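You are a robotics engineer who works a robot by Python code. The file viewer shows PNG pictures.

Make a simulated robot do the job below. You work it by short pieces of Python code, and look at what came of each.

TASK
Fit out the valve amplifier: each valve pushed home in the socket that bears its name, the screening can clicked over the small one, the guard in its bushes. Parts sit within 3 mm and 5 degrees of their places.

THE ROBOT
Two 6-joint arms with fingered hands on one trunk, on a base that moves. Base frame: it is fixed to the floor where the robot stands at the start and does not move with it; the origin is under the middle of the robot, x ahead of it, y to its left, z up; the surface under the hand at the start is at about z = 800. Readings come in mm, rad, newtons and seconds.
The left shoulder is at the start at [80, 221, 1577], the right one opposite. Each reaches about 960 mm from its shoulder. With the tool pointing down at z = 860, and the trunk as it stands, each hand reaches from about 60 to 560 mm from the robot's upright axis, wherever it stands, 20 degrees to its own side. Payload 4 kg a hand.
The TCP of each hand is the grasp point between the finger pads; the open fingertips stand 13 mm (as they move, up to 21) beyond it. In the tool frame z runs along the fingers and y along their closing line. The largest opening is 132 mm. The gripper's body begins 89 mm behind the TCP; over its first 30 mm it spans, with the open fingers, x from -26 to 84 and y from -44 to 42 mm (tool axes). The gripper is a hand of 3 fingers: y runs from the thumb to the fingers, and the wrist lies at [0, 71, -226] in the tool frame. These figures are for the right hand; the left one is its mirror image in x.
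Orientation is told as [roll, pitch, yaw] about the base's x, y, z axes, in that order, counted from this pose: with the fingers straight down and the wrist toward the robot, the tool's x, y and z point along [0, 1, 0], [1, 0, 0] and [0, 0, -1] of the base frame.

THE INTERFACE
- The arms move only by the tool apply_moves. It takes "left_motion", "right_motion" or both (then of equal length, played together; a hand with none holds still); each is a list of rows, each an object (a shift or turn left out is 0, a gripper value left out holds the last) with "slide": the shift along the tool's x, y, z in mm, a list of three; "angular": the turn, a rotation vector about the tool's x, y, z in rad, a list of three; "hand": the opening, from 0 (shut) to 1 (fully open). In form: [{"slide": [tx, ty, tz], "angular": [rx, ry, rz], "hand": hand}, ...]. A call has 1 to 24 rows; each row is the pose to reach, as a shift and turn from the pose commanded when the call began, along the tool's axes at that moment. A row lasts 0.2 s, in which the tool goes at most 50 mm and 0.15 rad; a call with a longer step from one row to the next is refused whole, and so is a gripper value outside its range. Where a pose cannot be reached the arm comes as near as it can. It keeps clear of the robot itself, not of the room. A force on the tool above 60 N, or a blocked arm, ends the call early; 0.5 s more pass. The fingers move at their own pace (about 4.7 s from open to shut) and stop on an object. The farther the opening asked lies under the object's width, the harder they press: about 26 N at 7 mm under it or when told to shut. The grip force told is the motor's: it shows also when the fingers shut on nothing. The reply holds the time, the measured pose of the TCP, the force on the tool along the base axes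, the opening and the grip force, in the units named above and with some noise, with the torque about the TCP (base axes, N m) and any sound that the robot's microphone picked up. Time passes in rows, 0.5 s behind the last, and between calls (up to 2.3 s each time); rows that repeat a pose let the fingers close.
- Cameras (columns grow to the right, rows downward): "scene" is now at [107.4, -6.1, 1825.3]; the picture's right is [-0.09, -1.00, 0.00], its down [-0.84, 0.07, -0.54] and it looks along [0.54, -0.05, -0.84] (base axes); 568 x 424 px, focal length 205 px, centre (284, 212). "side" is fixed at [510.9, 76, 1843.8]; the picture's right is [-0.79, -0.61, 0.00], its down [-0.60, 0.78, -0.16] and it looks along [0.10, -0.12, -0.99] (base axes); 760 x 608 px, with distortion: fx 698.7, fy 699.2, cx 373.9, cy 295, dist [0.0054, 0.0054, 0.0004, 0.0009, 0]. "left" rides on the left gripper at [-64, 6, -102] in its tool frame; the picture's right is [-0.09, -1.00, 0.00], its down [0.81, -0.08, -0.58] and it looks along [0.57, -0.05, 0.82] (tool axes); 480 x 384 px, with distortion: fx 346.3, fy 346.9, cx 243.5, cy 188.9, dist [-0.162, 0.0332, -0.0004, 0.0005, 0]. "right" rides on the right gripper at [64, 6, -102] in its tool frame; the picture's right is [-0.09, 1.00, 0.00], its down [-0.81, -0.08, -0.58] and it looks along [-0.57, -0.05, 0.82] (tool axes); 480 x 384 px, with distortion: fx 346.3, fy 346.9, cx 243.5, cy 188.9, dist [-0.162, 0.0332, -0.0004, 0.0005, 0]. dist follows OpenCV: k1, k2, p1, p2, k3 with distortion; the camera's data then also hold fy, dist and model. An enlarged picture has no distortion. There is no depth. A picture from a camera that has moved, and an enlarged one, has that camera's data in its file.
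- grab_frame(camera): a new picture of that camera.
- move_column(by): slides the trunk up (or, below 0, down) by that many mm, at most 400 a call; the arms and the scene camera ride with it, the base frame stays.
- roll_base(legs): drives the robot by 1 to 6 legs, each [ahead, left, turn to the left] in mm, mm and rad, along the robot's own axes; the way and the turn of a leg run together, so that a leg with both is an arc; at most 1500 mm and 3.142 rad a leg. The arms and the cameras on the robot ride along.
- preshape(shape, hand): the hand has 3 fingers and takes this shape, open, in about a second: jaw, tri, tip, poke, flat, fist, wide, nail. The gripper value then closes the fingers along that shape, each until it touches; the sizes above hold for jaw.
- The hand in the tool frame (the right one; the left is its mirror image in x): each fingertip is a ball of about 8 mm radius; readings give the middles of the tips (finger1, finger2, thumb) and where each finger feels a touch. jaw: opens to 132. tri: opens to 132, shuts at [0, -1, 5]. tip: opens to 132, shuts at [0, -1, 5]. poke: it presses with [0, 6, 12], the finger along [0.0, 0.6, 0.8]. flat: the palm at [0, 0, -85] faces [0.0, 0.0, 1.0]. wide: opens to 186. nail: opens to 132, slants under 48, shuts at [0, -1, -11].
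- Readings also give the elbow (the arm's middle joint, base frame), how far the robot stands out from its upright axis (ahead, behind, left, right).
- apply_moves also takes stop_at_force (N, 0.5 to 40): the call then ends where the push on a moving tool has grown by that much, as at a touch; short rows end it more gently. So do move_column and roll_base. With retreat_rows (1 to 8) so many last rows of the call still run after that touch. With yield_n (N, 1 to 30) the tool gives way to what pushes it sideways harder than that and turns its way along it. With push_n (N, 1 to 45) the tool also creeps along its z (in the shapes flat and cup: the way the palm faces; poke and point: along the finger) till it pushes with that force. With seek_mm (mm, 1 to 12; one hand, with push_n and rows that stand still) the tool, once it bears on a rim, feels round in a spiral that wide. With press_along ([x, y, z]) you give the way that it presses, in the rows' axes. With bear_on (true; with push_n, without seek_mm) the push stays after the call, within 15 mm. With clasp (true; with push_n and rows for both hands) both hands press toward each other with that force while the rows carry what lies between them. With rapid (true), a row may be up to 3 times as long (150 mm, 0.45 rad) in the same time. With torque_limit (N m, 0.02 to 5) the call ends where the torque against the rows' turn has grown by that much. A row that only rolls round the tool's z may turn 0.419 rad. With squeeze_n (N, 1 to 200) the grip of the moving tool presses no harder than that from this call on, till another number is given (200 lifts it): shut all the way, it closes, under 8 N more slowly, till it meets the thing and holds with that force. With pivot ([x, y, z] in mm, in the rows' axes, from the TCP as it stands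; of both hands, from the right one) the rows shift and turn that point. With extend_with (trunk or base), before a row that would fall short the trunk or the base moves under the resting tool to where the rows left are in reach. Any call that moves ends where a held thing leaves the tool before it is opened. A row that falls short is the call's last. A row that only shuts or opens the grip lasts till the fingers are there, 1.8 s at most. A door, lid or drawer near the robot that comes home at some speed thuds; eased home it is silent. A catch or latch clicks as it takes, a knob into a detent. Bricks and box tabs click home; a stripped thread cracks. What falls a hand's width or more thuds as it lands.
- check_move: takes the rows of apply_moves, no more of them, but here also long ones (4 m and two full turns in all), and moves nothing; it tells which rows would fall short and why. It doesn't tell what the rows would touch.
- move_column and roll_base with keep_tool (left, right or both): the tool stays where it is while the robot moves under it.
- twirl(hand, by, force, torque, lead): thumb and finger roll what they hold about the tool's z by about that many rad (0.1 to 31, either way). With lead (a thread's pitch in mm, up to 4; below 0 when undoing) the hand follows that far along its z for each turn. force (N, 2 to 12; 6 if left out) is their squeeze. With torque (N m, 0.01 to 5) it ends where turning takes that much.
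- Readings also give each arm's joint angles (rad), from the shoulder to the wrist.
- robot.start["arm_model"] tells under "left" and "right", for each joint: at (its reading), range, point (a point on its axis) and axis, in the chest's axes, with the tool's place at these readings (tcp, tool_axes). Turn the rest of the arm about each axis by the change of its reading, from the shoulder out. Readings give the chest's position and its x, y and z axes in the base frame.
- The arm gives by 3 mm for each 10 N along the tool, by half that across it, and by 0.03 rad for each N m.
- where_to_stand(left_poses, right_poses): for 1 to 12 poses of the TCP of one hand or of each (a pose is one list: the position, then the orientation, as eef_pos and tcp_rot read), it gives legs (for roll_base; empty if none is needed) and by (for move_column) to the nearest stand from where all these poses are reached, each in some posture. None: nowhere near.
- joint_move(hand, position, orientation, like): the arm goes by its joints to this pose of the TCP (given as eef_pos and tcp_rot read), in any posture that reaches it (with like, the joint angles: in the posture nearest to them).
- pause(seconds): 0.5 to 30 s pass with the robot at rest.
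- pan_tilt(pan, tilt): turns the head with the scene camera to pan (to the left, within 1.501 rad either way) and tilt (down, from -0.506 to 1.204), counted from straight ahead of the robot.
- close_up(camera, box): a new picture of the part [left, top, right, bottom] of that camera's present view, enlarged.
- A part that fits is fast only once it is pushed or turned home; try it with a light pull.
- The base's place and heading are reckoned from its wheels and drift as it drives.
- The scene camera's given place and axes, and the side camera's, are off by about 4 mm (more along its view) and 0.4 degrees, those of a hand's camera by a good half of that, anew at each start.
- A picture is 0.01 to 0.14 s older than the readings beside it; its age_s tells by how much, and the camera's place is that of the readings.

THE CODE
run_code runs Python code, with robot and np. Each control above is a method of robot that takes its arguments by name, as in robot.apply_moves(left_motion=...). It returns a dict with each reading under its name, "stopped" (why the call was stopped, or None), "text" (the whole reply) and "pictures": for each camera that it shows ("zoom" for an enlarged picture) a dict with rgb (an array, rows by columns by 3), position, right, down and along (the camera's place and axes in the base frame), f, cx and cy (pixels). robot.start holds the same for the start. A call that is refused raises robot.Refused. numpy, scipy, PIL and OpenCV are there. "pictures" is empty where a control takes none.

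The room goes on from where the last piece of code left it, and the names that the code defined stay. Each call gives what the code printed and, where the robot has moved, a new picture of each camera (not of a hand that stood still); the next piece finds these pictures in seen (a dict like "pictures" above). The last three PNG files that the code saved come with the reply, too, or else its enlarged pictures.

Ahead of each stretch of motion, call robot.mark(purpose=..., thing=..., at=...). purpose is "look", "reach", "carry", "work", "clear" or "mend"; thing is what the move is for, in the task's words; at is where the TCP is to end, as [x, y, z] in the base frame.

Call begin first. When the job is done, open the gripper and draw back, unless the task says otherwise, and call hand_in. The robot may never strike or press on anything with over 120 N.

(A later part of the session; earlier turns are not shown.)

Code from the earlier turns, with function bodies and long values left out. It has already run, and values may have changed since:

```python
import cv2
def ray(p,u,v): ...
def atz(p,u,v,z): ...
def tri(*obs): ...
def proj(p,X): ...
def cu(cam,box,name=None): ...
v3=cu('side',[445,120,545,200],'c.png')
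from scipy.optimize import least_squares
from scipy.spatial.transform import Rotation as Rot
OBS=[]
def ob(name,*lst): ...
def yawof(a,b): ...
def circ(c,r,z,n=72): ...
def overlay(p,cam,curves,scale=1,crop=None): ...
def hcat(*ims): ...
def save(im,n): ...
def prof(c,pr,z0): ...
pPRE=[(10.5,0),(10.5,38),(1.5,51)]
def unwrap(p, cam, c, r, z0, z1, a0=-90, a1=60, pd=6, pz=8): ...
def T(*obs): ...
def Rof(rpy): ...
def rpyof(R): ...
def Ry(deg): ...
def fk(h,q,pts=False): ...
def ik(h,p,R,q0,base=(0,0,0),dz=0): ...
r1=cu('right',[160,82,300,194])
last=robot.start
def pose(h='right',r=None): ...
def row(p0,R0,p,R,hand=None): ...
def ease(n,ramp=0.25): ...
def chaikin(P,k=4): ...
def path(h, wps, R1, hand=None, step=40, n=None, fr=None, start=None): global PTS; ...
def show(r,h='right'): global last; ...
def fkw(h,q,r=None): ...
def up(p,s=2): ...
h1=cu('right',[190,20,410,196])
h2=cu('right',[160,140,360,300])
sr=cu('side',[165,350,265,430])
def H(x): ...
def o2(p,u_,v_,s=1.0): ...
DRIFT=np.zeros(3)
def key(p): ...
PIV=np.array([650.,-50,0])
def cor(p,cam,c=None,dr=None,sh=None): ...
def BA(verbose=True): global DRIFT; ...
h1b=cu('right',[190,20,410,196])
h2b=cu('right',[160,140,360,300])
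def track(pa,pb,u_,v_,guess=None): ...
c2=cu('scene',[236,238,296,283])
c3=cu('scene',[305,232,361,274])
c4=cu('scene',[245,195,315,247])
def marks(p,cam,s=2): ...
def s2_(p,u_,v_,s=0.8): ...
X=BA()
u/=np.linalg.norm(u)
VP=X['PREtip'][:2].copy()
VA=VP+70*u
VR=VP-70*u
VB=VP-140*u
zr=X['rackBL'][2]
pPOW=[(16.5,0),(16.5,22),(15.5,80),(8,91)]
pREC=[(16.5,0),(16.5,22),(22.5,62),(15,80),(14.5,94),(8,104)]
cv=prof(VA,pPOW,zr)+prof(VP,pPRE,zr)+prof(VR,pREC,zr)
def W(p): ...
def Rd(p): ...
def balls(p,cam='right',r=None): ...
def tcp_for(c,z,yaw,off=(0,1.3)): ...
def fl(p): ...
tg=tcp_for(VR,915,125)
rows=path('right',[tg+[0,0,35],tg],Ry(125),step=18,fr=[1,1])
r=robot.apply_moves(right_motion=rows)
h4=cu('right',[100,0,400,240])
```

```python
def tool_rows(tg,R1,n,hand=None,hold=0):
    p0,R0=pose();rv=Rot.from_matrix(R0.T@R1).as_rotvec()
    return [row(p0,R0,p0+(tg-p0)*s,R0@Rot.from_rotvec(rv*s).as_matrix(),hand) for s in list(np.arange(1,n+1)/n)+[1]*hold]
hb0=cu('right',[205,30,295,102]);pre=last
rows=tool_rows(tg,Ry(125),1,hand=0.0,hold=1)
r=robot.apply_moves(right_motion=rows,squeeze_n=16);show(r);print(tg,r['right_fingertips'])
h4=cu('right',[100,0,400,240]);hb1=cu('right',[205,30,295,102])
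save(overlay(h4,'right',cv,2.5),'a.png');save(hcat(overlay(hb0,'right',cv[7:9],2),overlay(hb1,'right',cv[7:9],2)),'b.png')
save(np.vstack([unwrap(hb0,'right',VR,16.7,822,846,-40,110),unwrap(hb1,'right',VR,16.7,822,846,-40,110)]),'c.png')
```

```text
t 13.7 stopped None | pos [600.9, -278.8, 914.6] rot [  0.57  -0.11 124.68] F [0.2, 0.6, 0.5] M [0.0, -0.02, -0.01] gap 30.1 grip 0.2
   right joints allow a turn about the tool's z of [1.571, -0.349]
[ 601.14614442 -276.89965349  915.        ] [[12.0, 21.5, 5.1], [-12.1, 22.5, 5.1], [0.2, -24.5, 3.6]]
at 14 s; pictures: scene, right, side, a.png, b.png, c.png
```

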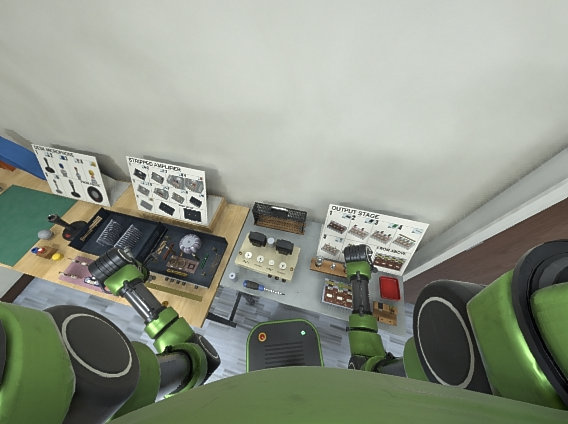

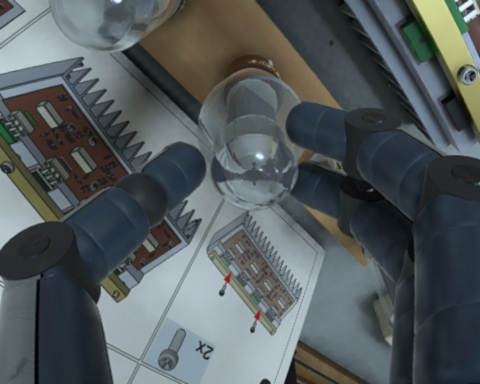

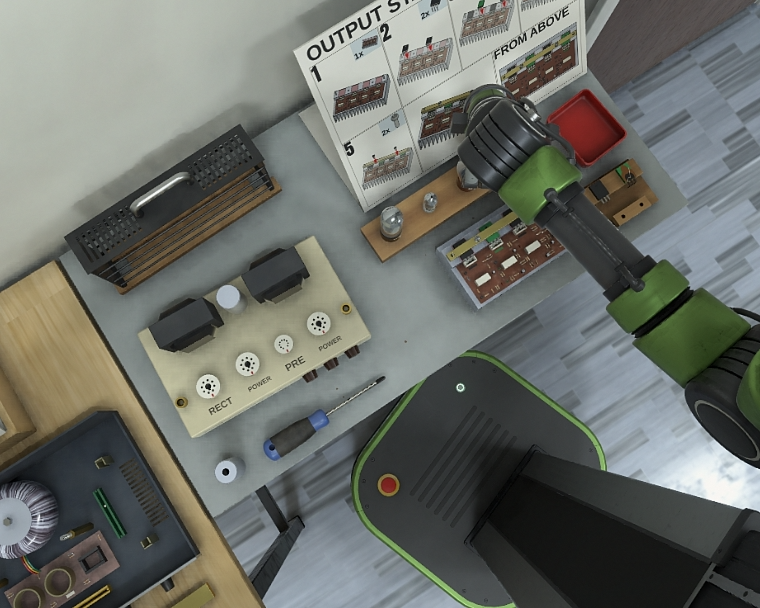

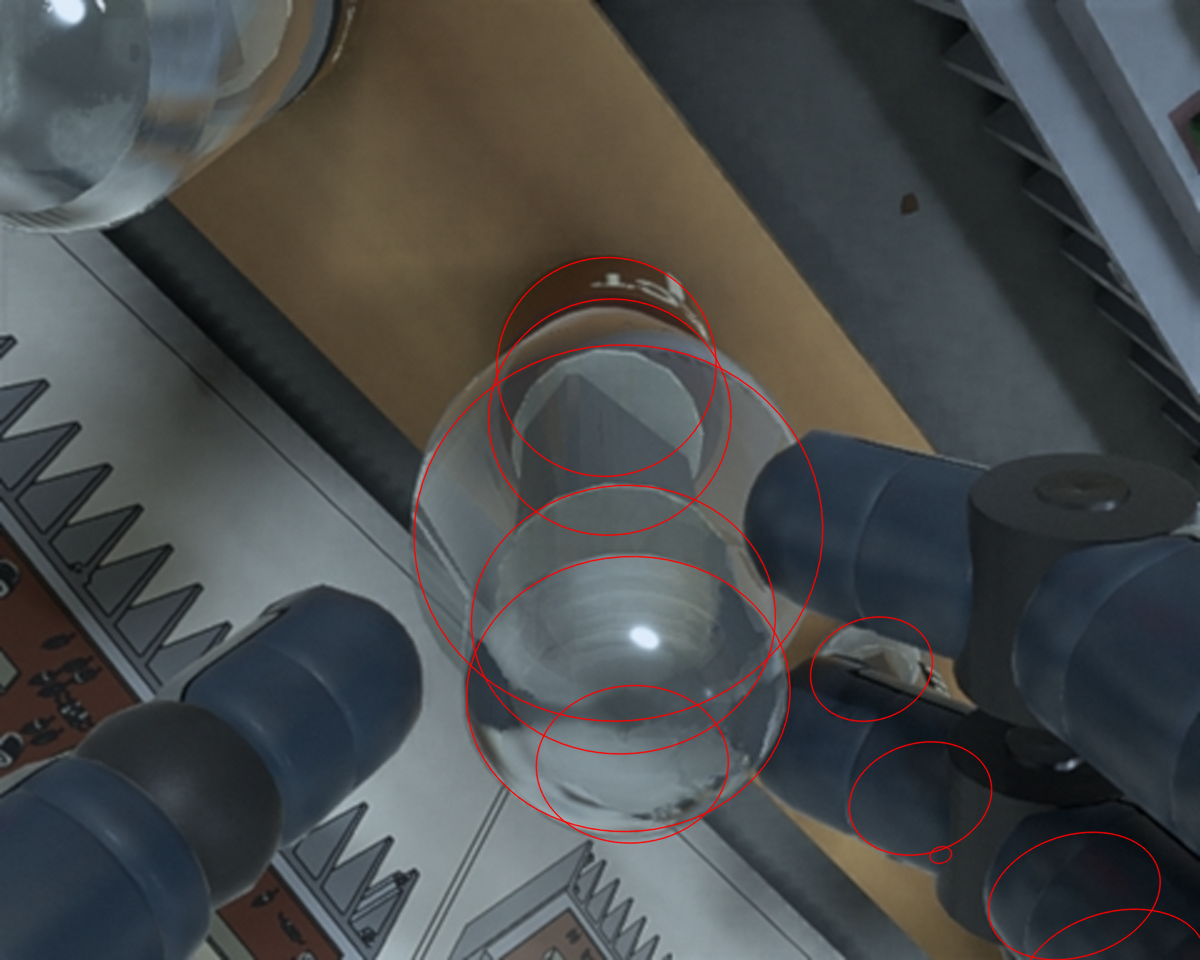

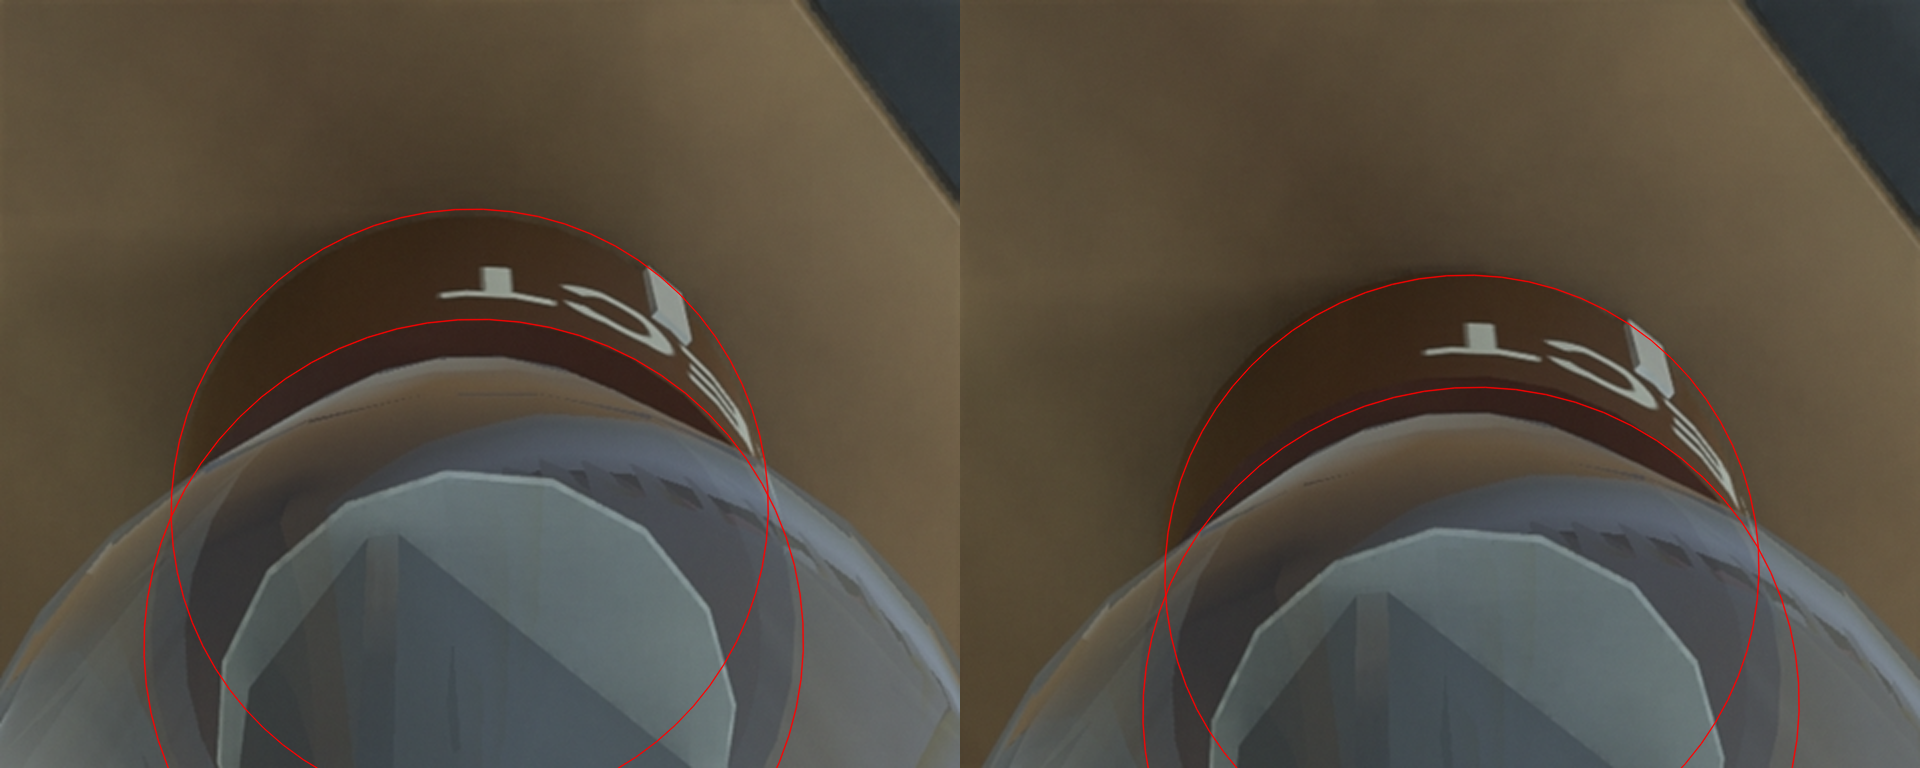

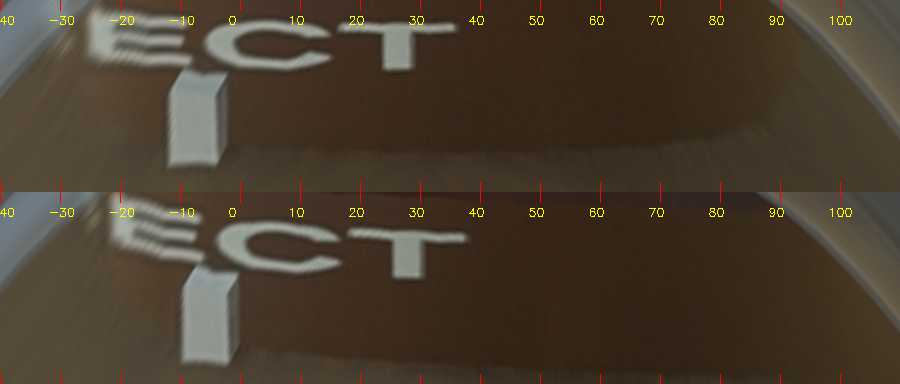

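```python
print(pre['right_joint angles'],pre['chest position'],last['right_joint angles'],last['chest position'])
g=robot.grab_frame(camera='right');print(g['text']);print({k:v for k,v in g['pictures']['right'].items() if k!='rgb'});print(hb1['position'],hb1['along'])
save(up(g['pictures']['right']),'a.png')
```

```text
[0.22, -0.309, 0.0, 1.796, -0.541, -0.998, -2.22] [227.5, 61.0, 1576.9] [0.227, -0.302, 0.0, 1.789, -0.539, -1.007, -2.227] [227.5, 61.0, 1576.9]
taken
{'position': array([ 546.6, -309.5, 1017. ]), 'right': array([-0.4896,  0.8719,  0.0017]), 'down': array([0.7174, 0.4017, 0.569 ]), 'along': array([ 0.4955,  0.2799, -0.8222]), 'f': 346.3, 'cx': 243.5, 'cy': 188.9, 'fy': 346.9, 'dist': array([-0.162 ,  0.0332, -0.0004,  0.0005,  0.    ]), 'model': 'radial', 'age_s': 0.115}
[ 546.6 -309.6 1017. ] [ 0.4955  0.2799 -0.8222]
at 14 s; pictures: a.png
```

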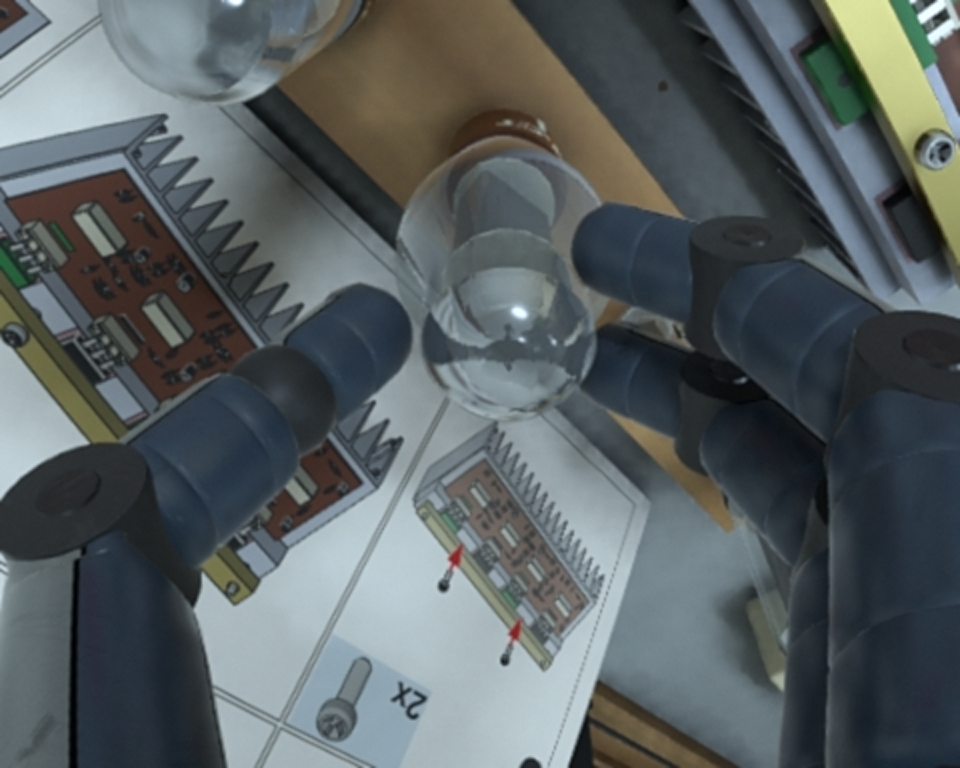

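```python
r=robot.apply_moves(right_motion=[{'hand':0.0}],squeeze_n=16);show(r);print(tg,r['right_fingertips'],r['right_joint angles'])
h4=cu('right',[100,0,400,240]);hb2=cu('right',[205,30,295,102])
save(hcat(overlay(h4,'right',cv,2),overlay(hb2,'right',cv[7:9],2)),'a.png')
```

```text
t 14.7 stopped None | pos [601.0, -278.8, 914.4] rot [  0.57  -0.11 124.68] F [-0.7, 0.5, 1.1] M [0.02, 0.01, 0.01] gap 22.1 grip 12.1
   left_mean force [-0.25, 0.04, -0.04]
   right_mean force [-0.13, 0.45, 0.23]
   right_touch [[8.4, 13.1, 4.8], [-9.0, 13.1, 6.3], [-1.0, -13.6, 4.2]]
   right joints allow a turn about the tool's z of [1.571, -0.349]
[ 601.14614442 -276.89965349  915.        ] [[12.3, 17.7, 5.3], [-11.7, 18.2, 4.5], [0.1, -19.1, 2.8]] [0.227, -0.302, 0.0, 1.789, -0.539, -1.007, -2.225]
at 15 s; pictures: scene, right, side, a.png
```

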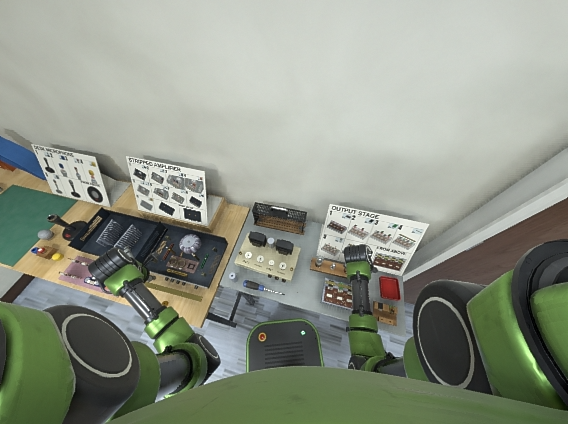

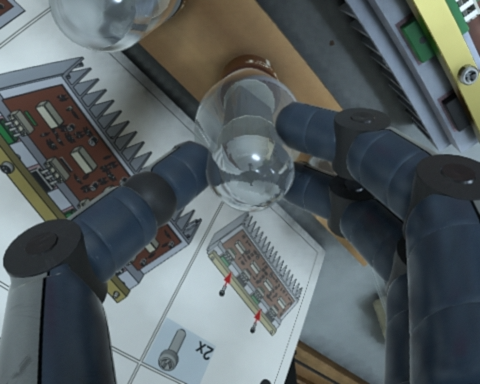

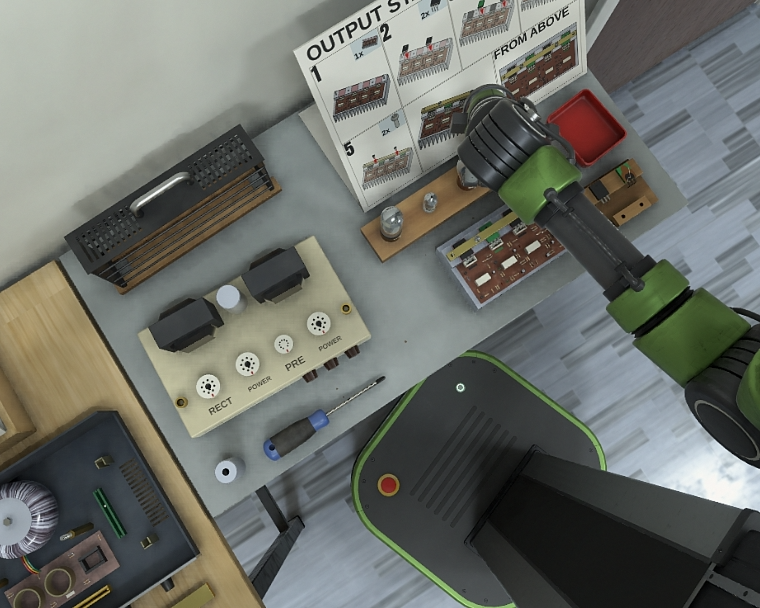

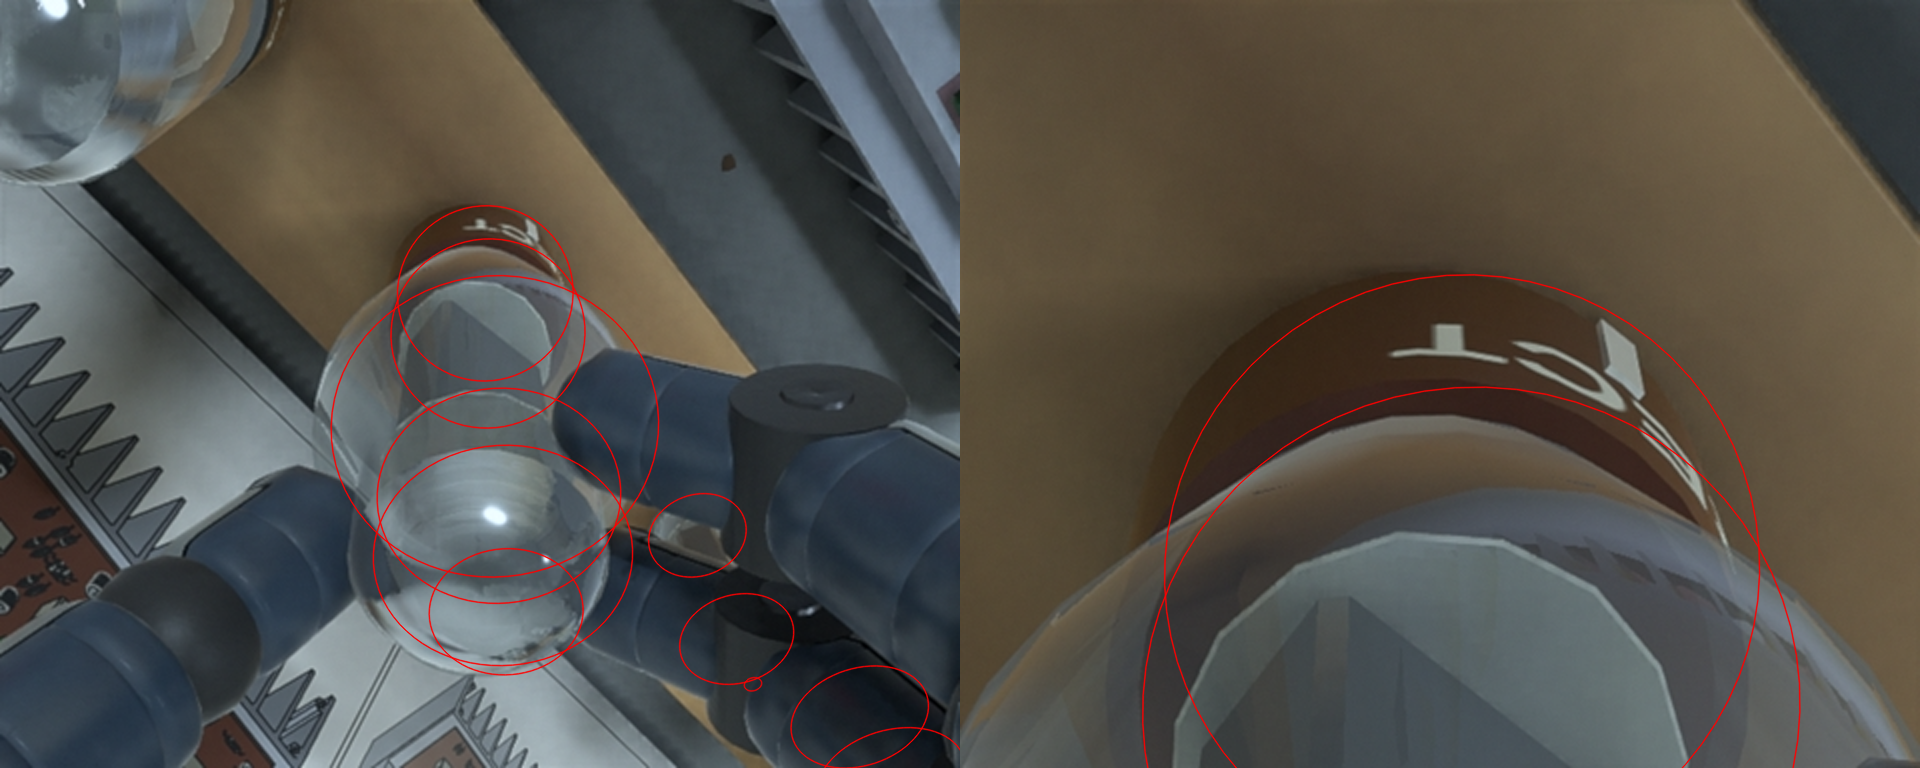

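```python
def edge_yaw(p,cam,a,b,z):
    q=cor(p,cam);d=atz(q,*b,z)-atz(q,*a,z);return round(float((np.degrees(np.arctan2(d[1],d[0]))+45)%90-45),1)
print('RECT',edge_yaw(hb0,'right',(H(400),H(535)),(H(650),H(735)),856),edge_yaw(r1,'right',(H(392),H(205)),(H(479),H(210)),856),edge_yaw(hb2,'right',(H(1350-960),H(597)),(H(1560-960),H(762)),856))
print('B',edge_yaw(v3,'side',(438,246),(535,248),856))
p0,R0_=pose()
tg=tcp_for(X['RECT'],987,112,off=(0,0.5))
robot.mark(purpose='carry',thing='RECT valve',at=fl(tg))
rows=path('right',[p0+[0,0,132],[tg[0],tg[1],1046],tg],Ry(112),step=42,fr=[0,1,1])
print(len(rows),PTS.round(0)[:9])
c=robot.check_move(right_motion=rows)['text'];print(c)
if c.startswith('every row'):
    r=robot.apply_moves(right_motion=rows);show(r);print(tg)
    hb3=cu('right',[195,10,305,98]);save(up(hb3),'a.png')
```

```text
RECT -8.7 -8.7 -9.0
B 36.1
18 [[ 601. -279.  924.    0.]
 [ 601. -279.  943.    0.]
 [ 601. -277.  971.    0.]
 [ 604. -264. 1005.    0.]
 [ 612. -230. 1027.    0.]
 [ 621. -190. 1036.    0.]
 [ 630. -150. 1042.    0.]
 [ 639. -109. 1045.    0.]
 [ 649.  -68. 1046.    0.]]
every row is in reach
right fingertips at the last pose, as now bent (base frame): [[690.0, 207.0, 985.0], [712.0, 216.0, 985.0], [715.0, 176.0, 987.0]]
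t 19.3 stopped None | pos [708.3, 195.7, 988.5] rot [ -0.29   0.   112.19] F [-0.1, 0.2, -0.5] M [0.03, 0.01, -0.01] gap 22.9 grip 15.9
   right_touch [[8.7, 12.9, 5.6], [-9.1, 13.6, 6.0], [-1.4, -13.7, 3.3]]
   right joints allow a turn about the tool's z of [0.524, -1.745]
[708.21444124 194.88013047 987.        ]
at 19 s; pictures: scene, right, side, a.png
```

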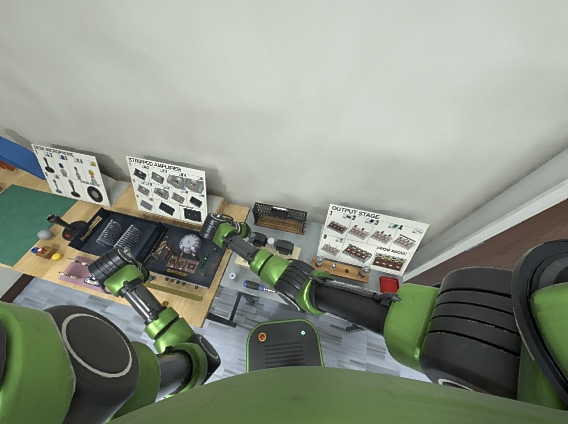

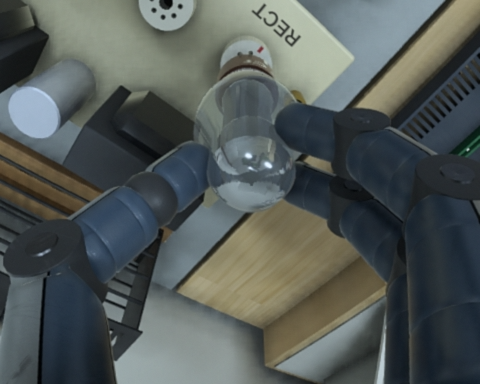

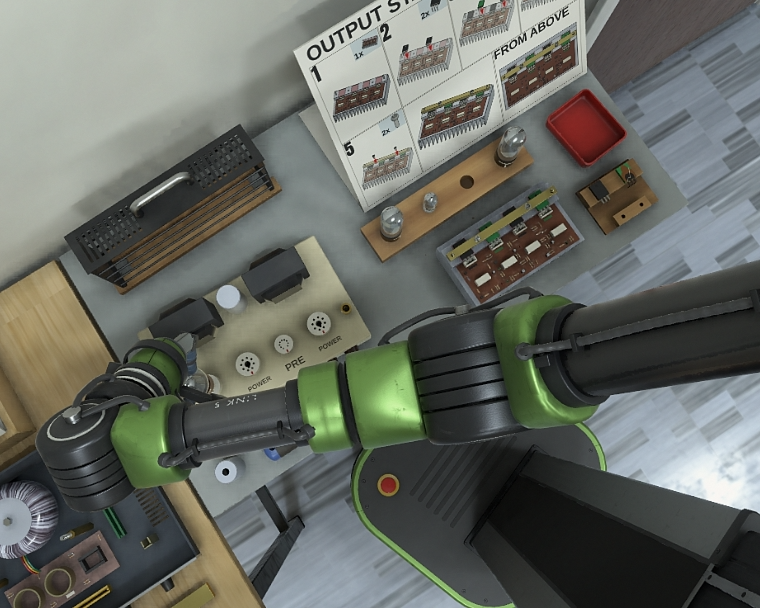

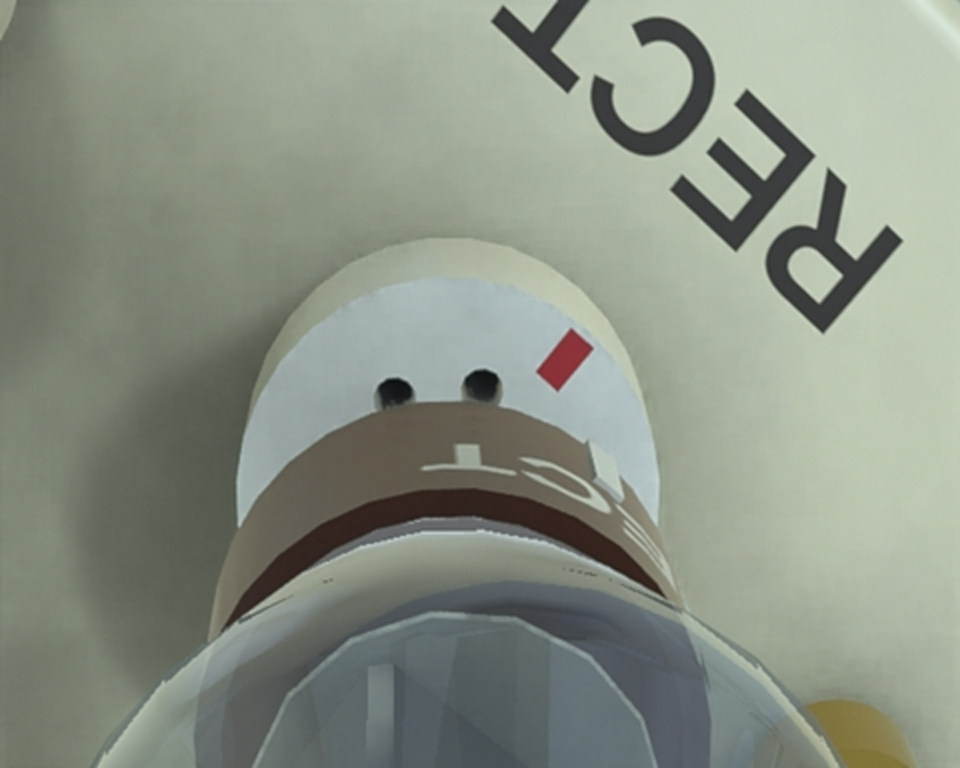

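```python
from scipy.ndimage import map_coordinates,gaussian_filter
def fitcirc(p,cam,c,r,z,a0,a1,w=2.0,free=False,sig=0.8):
    q=cor(p,cam);c=np.array(c[:2],float);img=gaussian_filter(p['rgb'].astype(float),(sig,sig,0))
    for it in range(2):
        A=np.radians(np.linspace(a0,a1,60));rs=np.arange(r-w,r+w,0.03);pts=[]
        for a in A:
            P=np.stack([c[0]-rs*np.cos(a),c[1]-rs*np.sin(a),np.full(len(rs),z)],1);uv=proj(q,P)
            v=np.stack([map_coordinates(img[...,k],[uv[:,1],uv[:,0]],order=1,mode='nearest') for k in range(3)],1)
            g=np.linalg.norm(gaussian_filter(v,(3,0),order=(1,0),mode='nearest'),axis=1);pts.append(P[np.argmax(g),:2])
        pts=np.array(pts)
        s=least_squares(lambda x:np.linalg.norm(pts-x[:2],axis=1)-(x[2] if free else r),[*c,r],loss='cauchy',f_scale=0.12)
        c=s.x[:2];r=s.x[2] if free else r;w=min(w,0.7)
    return c.round(2),round(r,2),round(float(np.median(np.abs(s.fun))),2)
print('side socket',fitcirc(sr,'side',X['RECT'],16.5,868.9,0,360,free=True))
zb=last['right_eef_pos'][2]-89.9
so_=fitcirc(hb3,'right',X['RECT'],16.5,868.9,-65,110,free=True);print('socket',so_)
Q=cor(hb3,'right')
def circ3(Q,pts,z,r=None):
    P=np.array([atz(Q,H(a),H(b),z)[:2] for a,b in pts])
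    s=least_squares(lambda x:np.linalg.norm(P-x[:2],axis=1)-(r or x[2]),[*W(pose()[0])[:2],r or 16]);return s.x.round(2),np.abs(s.fun).max().round(2)
bb=circ3(Q,[(240,527),(267,482),(305,444),(355,415),(407,402),(465,401),(520,410),(570,435),(640,490)],zb);print('base bottom',bb)
print('base top',circ3(Q,[(232,610),(267,565),(310,528),(360,502),(418,490),(478,490),(535,501),(590,526),(635,563)],zb+22))
ba=fitcirc(hb3,'right',bb[0],16.3,zb,-10,90,w=0.8,free=False);print(ba)
m=(atz(Q,H(582),H(338),868.9)+atz(Q,H(547),H(381),868.9))/2;d=so_[0]-m[:2];print('socket key',np.degrees(np.arctan2(d[1],d[0])))
print('anode',edge_yaw(hb3,'right',(H(395),H(665)),(H(530),H(768)),zb+32))
h4=cu('right',[100,0,400,240])
save(overlay(h4,'right',prof(ba[0],pREC,zb)+[circ(X['RECT'],16.5,868.9),circ(X['P1'],16.5,868.9)],2.5),'a.png')
sv=cu('side',[170,350,240,406]);sB=cu('side',[450,115,550,195])
save(hcat(overlay(sv,'side',prof(ba[0],pREC[:2],zb)),overlay(sB,'side',prof(VB,pPOW,zr)+[circ(VR,11,zr)])),'b.png')
cB=cu('scene',[345,252,381,279]);save(np.vstack([unwrap(sB,'side',VB,16.7,822,846,-120,30),unwrap(cB,'scene',VB,16.7,822,846,-120,30)]),'c.png')
```

```text
side socket (array([709.86, 194.68]), 16.46, 0.02)
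socket (array([710.49, 193.14]), 16.4, 0.03)
base bottom (array([711.83, 193.53,  16.39]), 0.19)
base top (array([710.96, 193.38,  15.86]), 0.1)
(array([711.87, 193.5 ]), 16.3, 0.02)
socket key -22.62661976907312
anode -20.8
at 19 s; pictures: a.png, b.png, c.png
```

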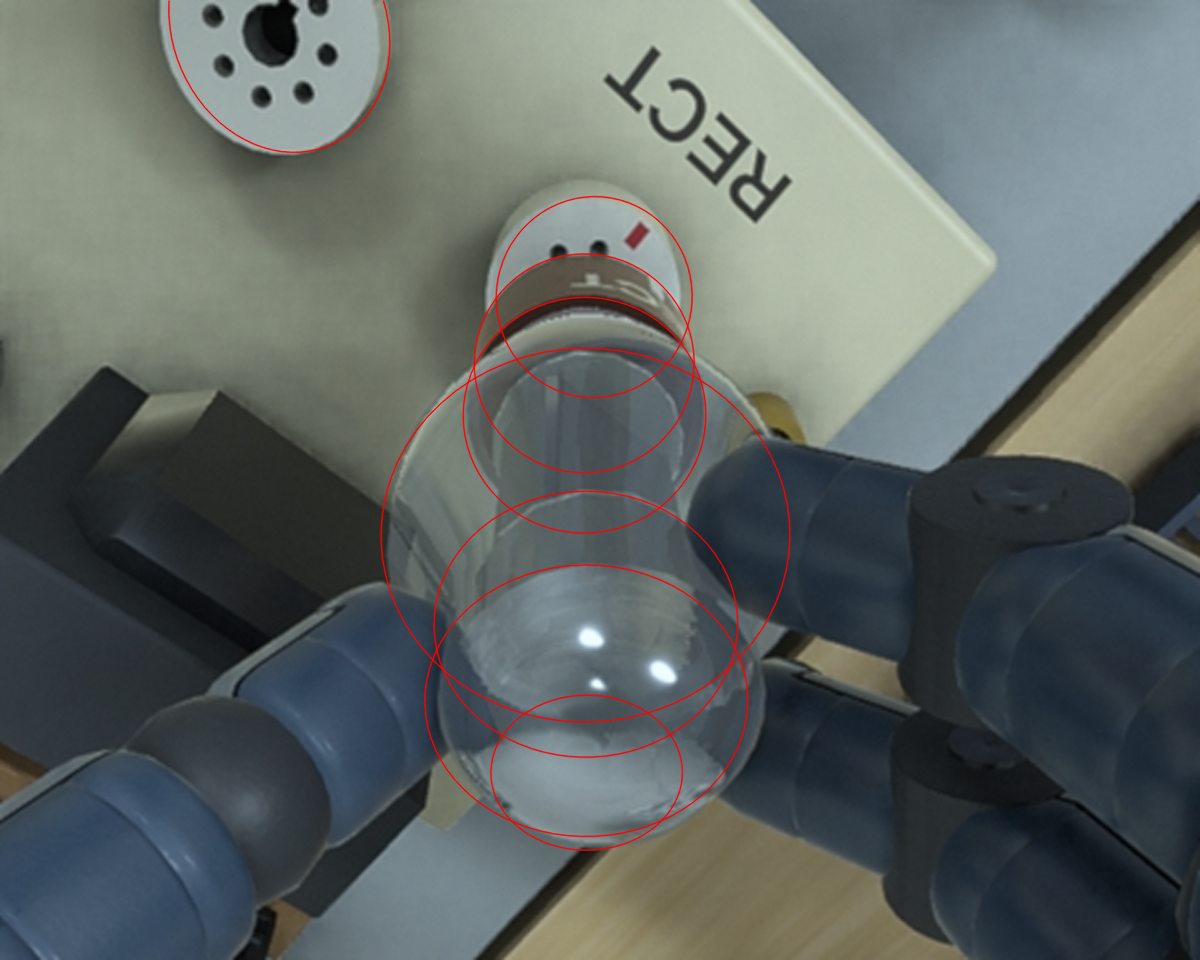

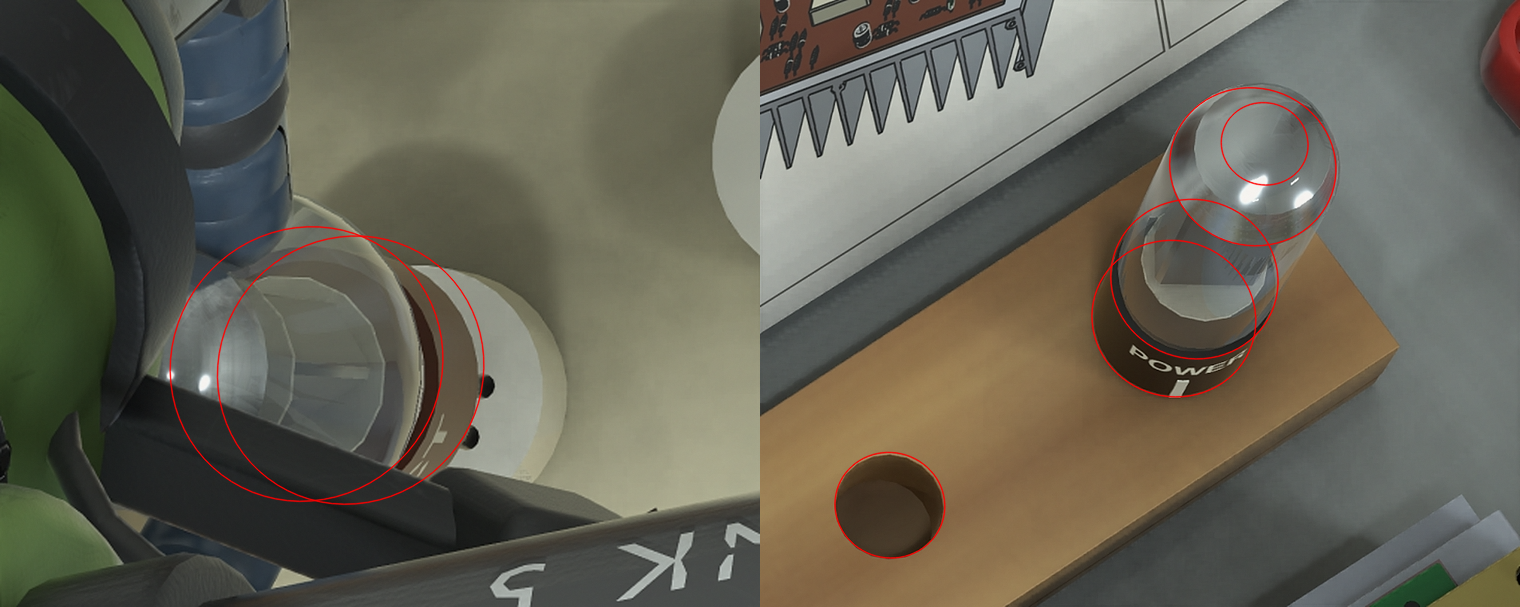

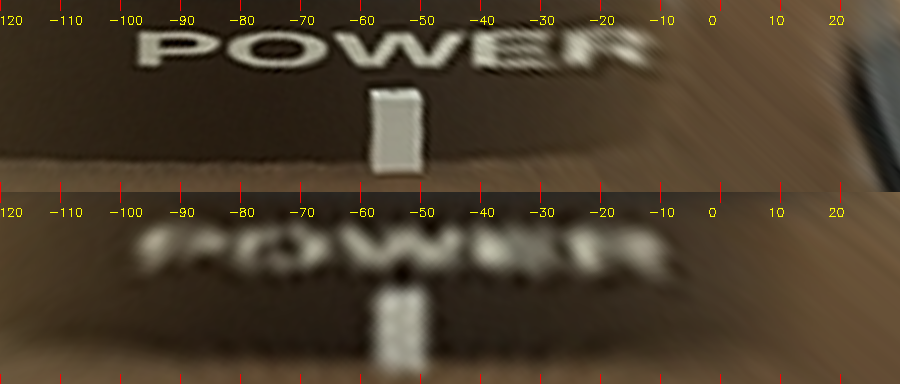

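```python
def adjust(shift,rotvec_deg,about):
    p0,R0=pose();Rr=Rot.from_rotvec(np.radians(rotvec_deg)).as_matrix();a=Rd(about)
    return a+Rr@(p0-a)+np.array(shift),Rr@R0
p0,R0_=pose()
tilt=np.cross([0,0,1],-R0_[:,1])*0.8
d=so_[0]-ba[0]
tg,R1=adjust([d[0],d[1],-12],tilt+[0,0,-1.4],[*ba[0],zb])
robot.mark(purpose='carry',thing='RECT valve',at=fl(tg+[0,0,-17]))
r=robot.apply_moves(right_motion=tool_rows(tg,R1,3));show(r);print(tg,np.degrees(rpyof(R1)))
hb4=cu('right',[195,10,305,98])
zb=last['right_eef_pos'][2]-89.9
so_=fitcirc(hb4,'right',so_[0],16.45,868.9,-50,95,w=1.5);print('socket',so_)
ba=fitcirc(hb4,'right',so_[0],16.3,zb,-10,90,w=1.8);print(ba)
save(overlay(hb4,'right',[circ(so_[0],16.45,868.9),circ(ba[0],16.3,zb)],2),'a.png')
```

```text
t 20.4 stopped None | pos [706.9, 193.7, 976.9] rot [ -0.57  -0.63 110.41] F [-0.3, 0.4, -0.8] M [0.01, 0.01, 0.01] gap 22.5 grip 15.9
   right_touch [[8.3, 13.3, 5.6], [-8.3, 12.6, 5.8], [-1.1, -14.2, 3.1]]
   right joints allow a turn about the tool's z of [4.189, -1.745]
[707.4179839  194.21503132 976.5207592 ] [ -0.27670475  -0.79992039 110.78504531]
socket (array([709.31, 194.33]), 16.45, 0.03)
(array([710.21, 194.3 ]), 16.3, 0.02)
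at 20 s; pictures: scene, right, side, a.png
```

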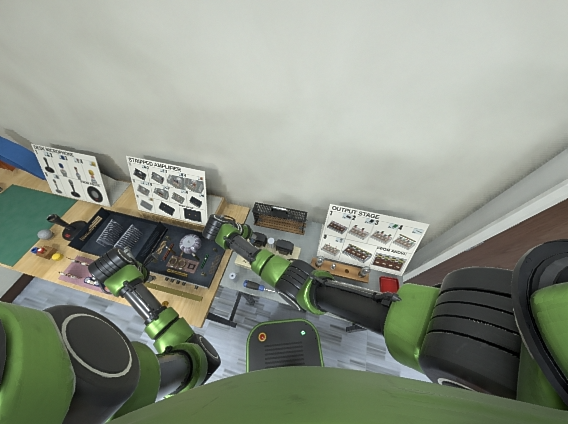

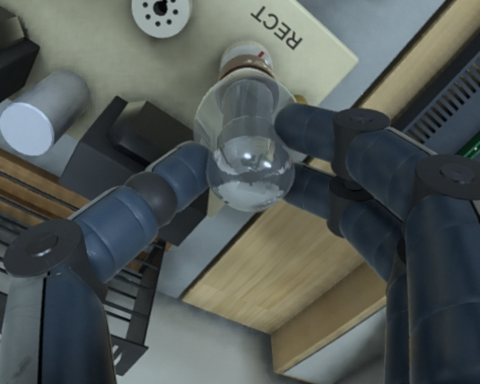

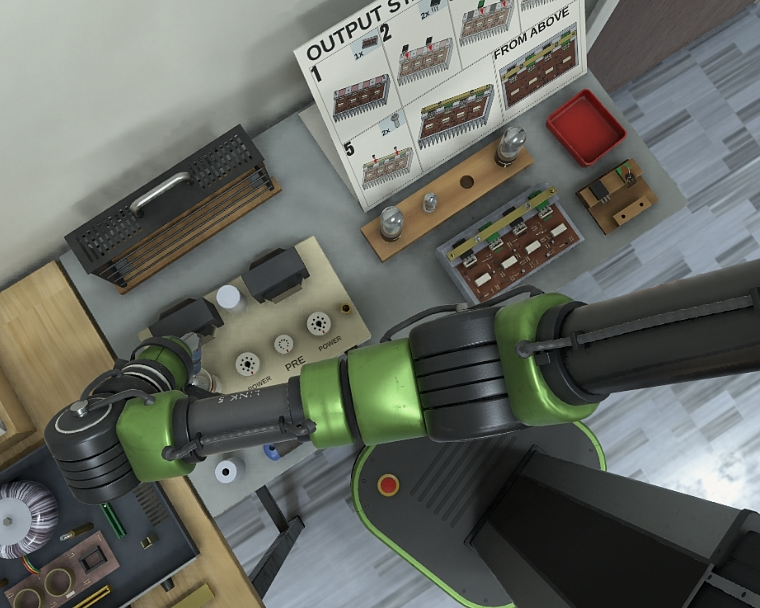

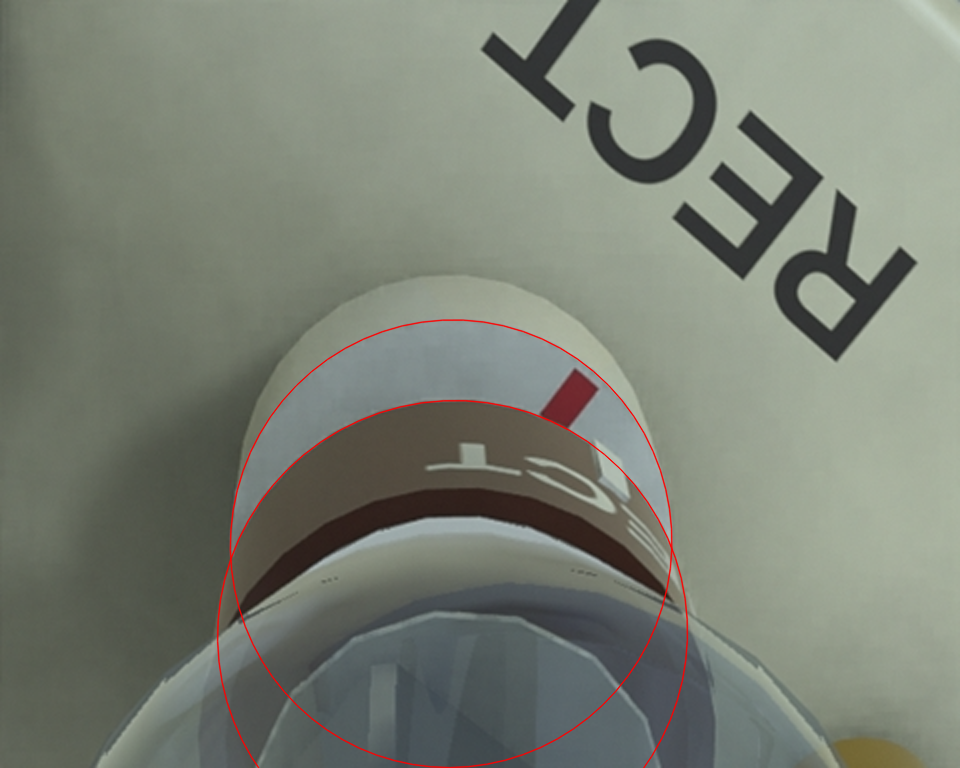

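```python
def down_rows(dxy,dz,step,n_xy=2,dyaw=0):
    p0,R0=pose();n=int(np.ceil(dz/step));rows=[]
    for i in range(1,n+1):
        s=min(1,i/n_xy);rows.append(row(p0,R0,p0+[dxy[0]*s,dxy[1]*s,-dz*i/n],Rot.from_euler('z',np.radians(dyaw*s)).as_matrix()@R0))
    return rows
robot.mark(purpose='work',thing='RECT valve',at=fl([706.2,193.7,958.8]))
r=robot.apply_moves(right_motion=down_rows([-0.8,0],18,1.5),stop_at_force=5);show(r)
def look_oct(hg,zs=868.9,box=[195,10,305,98]):
    global so_,ba,zb,hb
    hb=cu('right',box);zb=last['right_eef_pos'][2]-hg
    so_=fitcirc(hb,'right',so_[0],16.45,zs,-40,85,w=1.2);ba=fitcirc(hb,'right',so_[0],16.3,zb,-10,90,w=1.2)
    print('height',round(zb-zs,1),'socket',so_,'base',ba)
    save(hcat(up(hb),overlay(hb,'right',[circ(so_[0],16.45,zs),circ(ba[0],16.3,zb)],2)),'a.png')
look_oct(89.9)
```

```text
t 23.2 stopped None | pos [706.5, 193.1, 960.8] rot [ -0.57  -0.63 110.41] F [0.0, 0.8, -0.5] M [0.01, -0.01, -0.03] gap 22.5 grip 15.9
   right_touch [[8.4, 13.4, 4.5], [-8.3, 12.9, 6.5], [-0.4, -14.9, 2.7]]
   right joints allow a turn about the tool's z of [4.189, -1.745]
height 2.0 socket (array([709.77, 194.99]), 16.45, 0.03) base (array([709.14, 194.81]), 16.3, 0.02)
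at 23 s; pictures: scene, right, side, a.png
```

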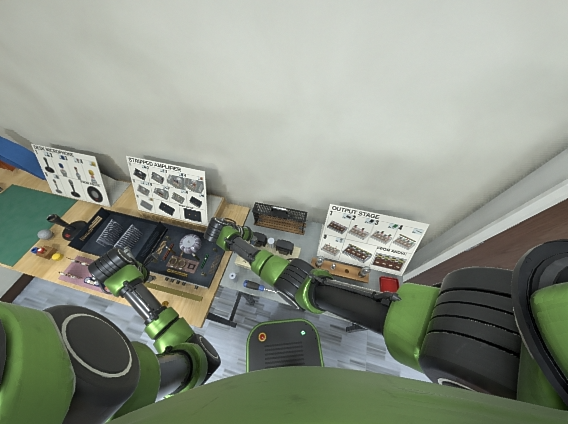

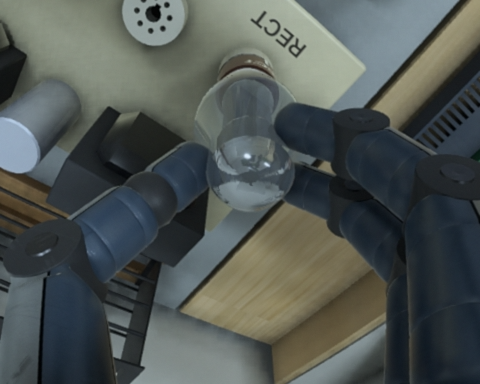

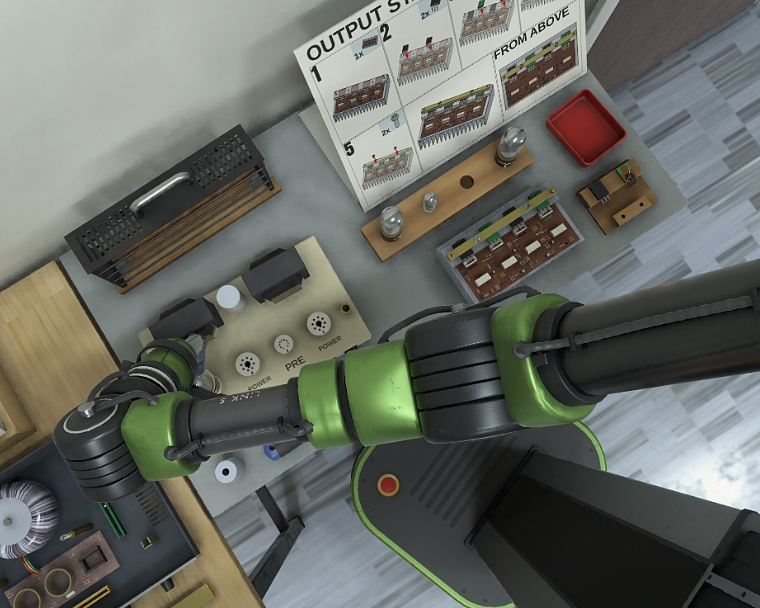

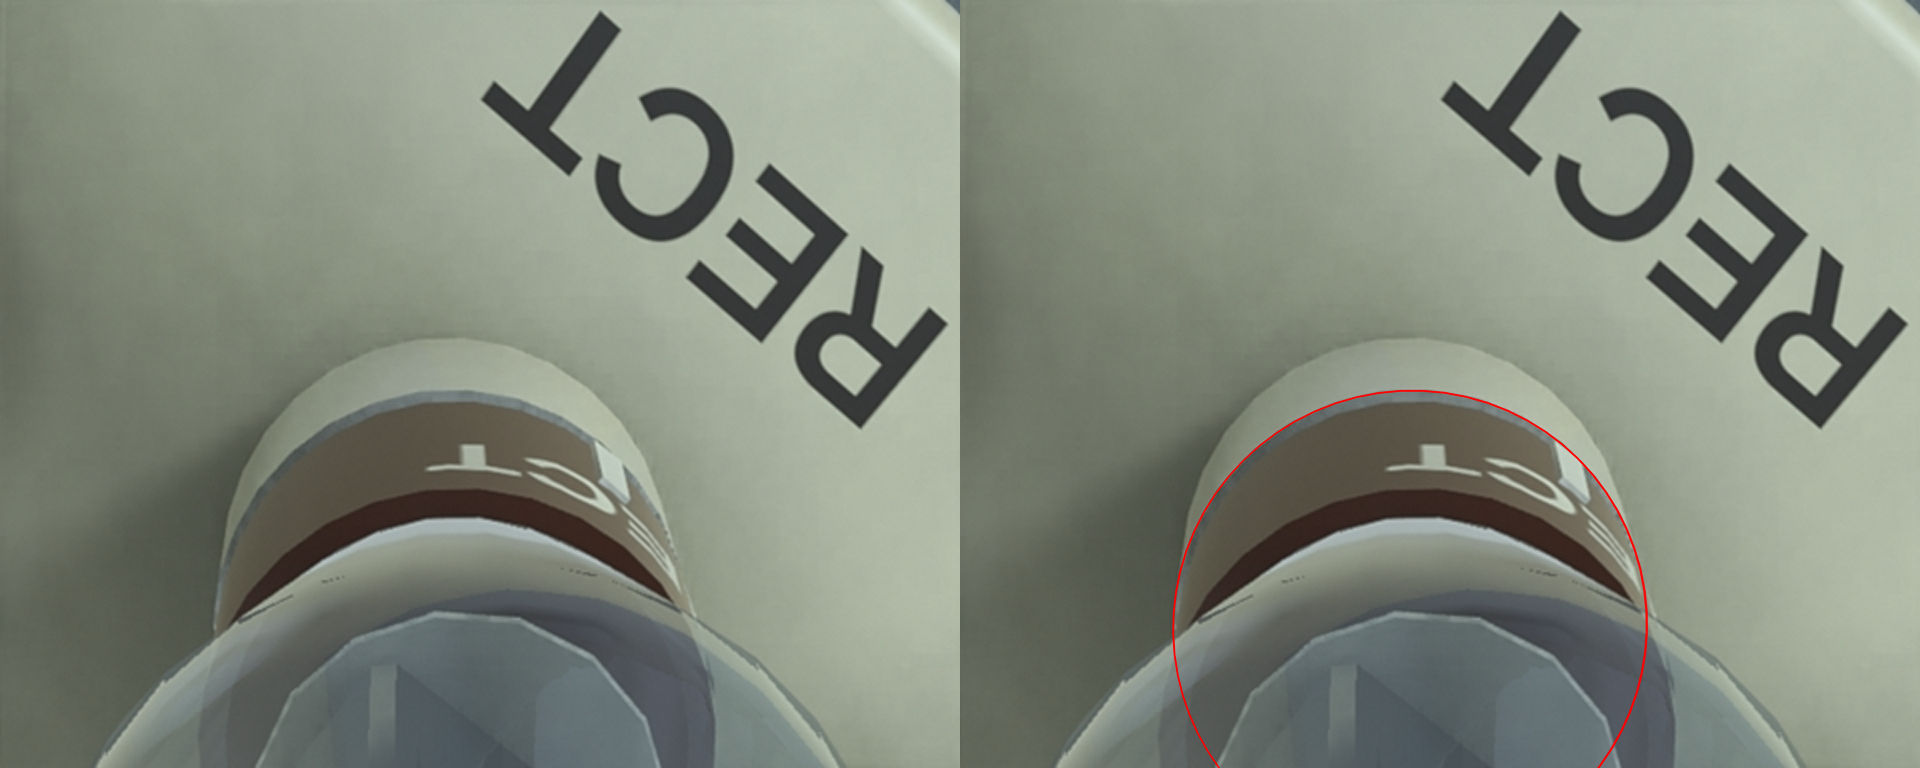

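```python
r=robot.apply_moves(right_motion=down_rows([0,0],10,1.0),stop_at_force=18);show(r)
look_oct(89.9)
```

```text
t 25.5 stopped None | pos [706.3, 194.6, 958.5] rot [ -0.92  -1.03 110.52] F [0.9, 0.2, 16.7] M [0.04, -0.01, -0.03] gap 23.3 grip 16.0
   right_touch [[7.6, 13.7, 5.8], [-8.0, 14.1, 9.2], [0.2, -14.9, 2.5]]
   right joints allow a turn about the tool's z of [4.189, -1.745]
   heard snap
height -0.3 socket (array([709.38, 195.25]), 16.45, 0.03) base (array([709.31, 195.17]), 16.3, 0.04)
at 26 s; pictures: scene, side, a.png
```

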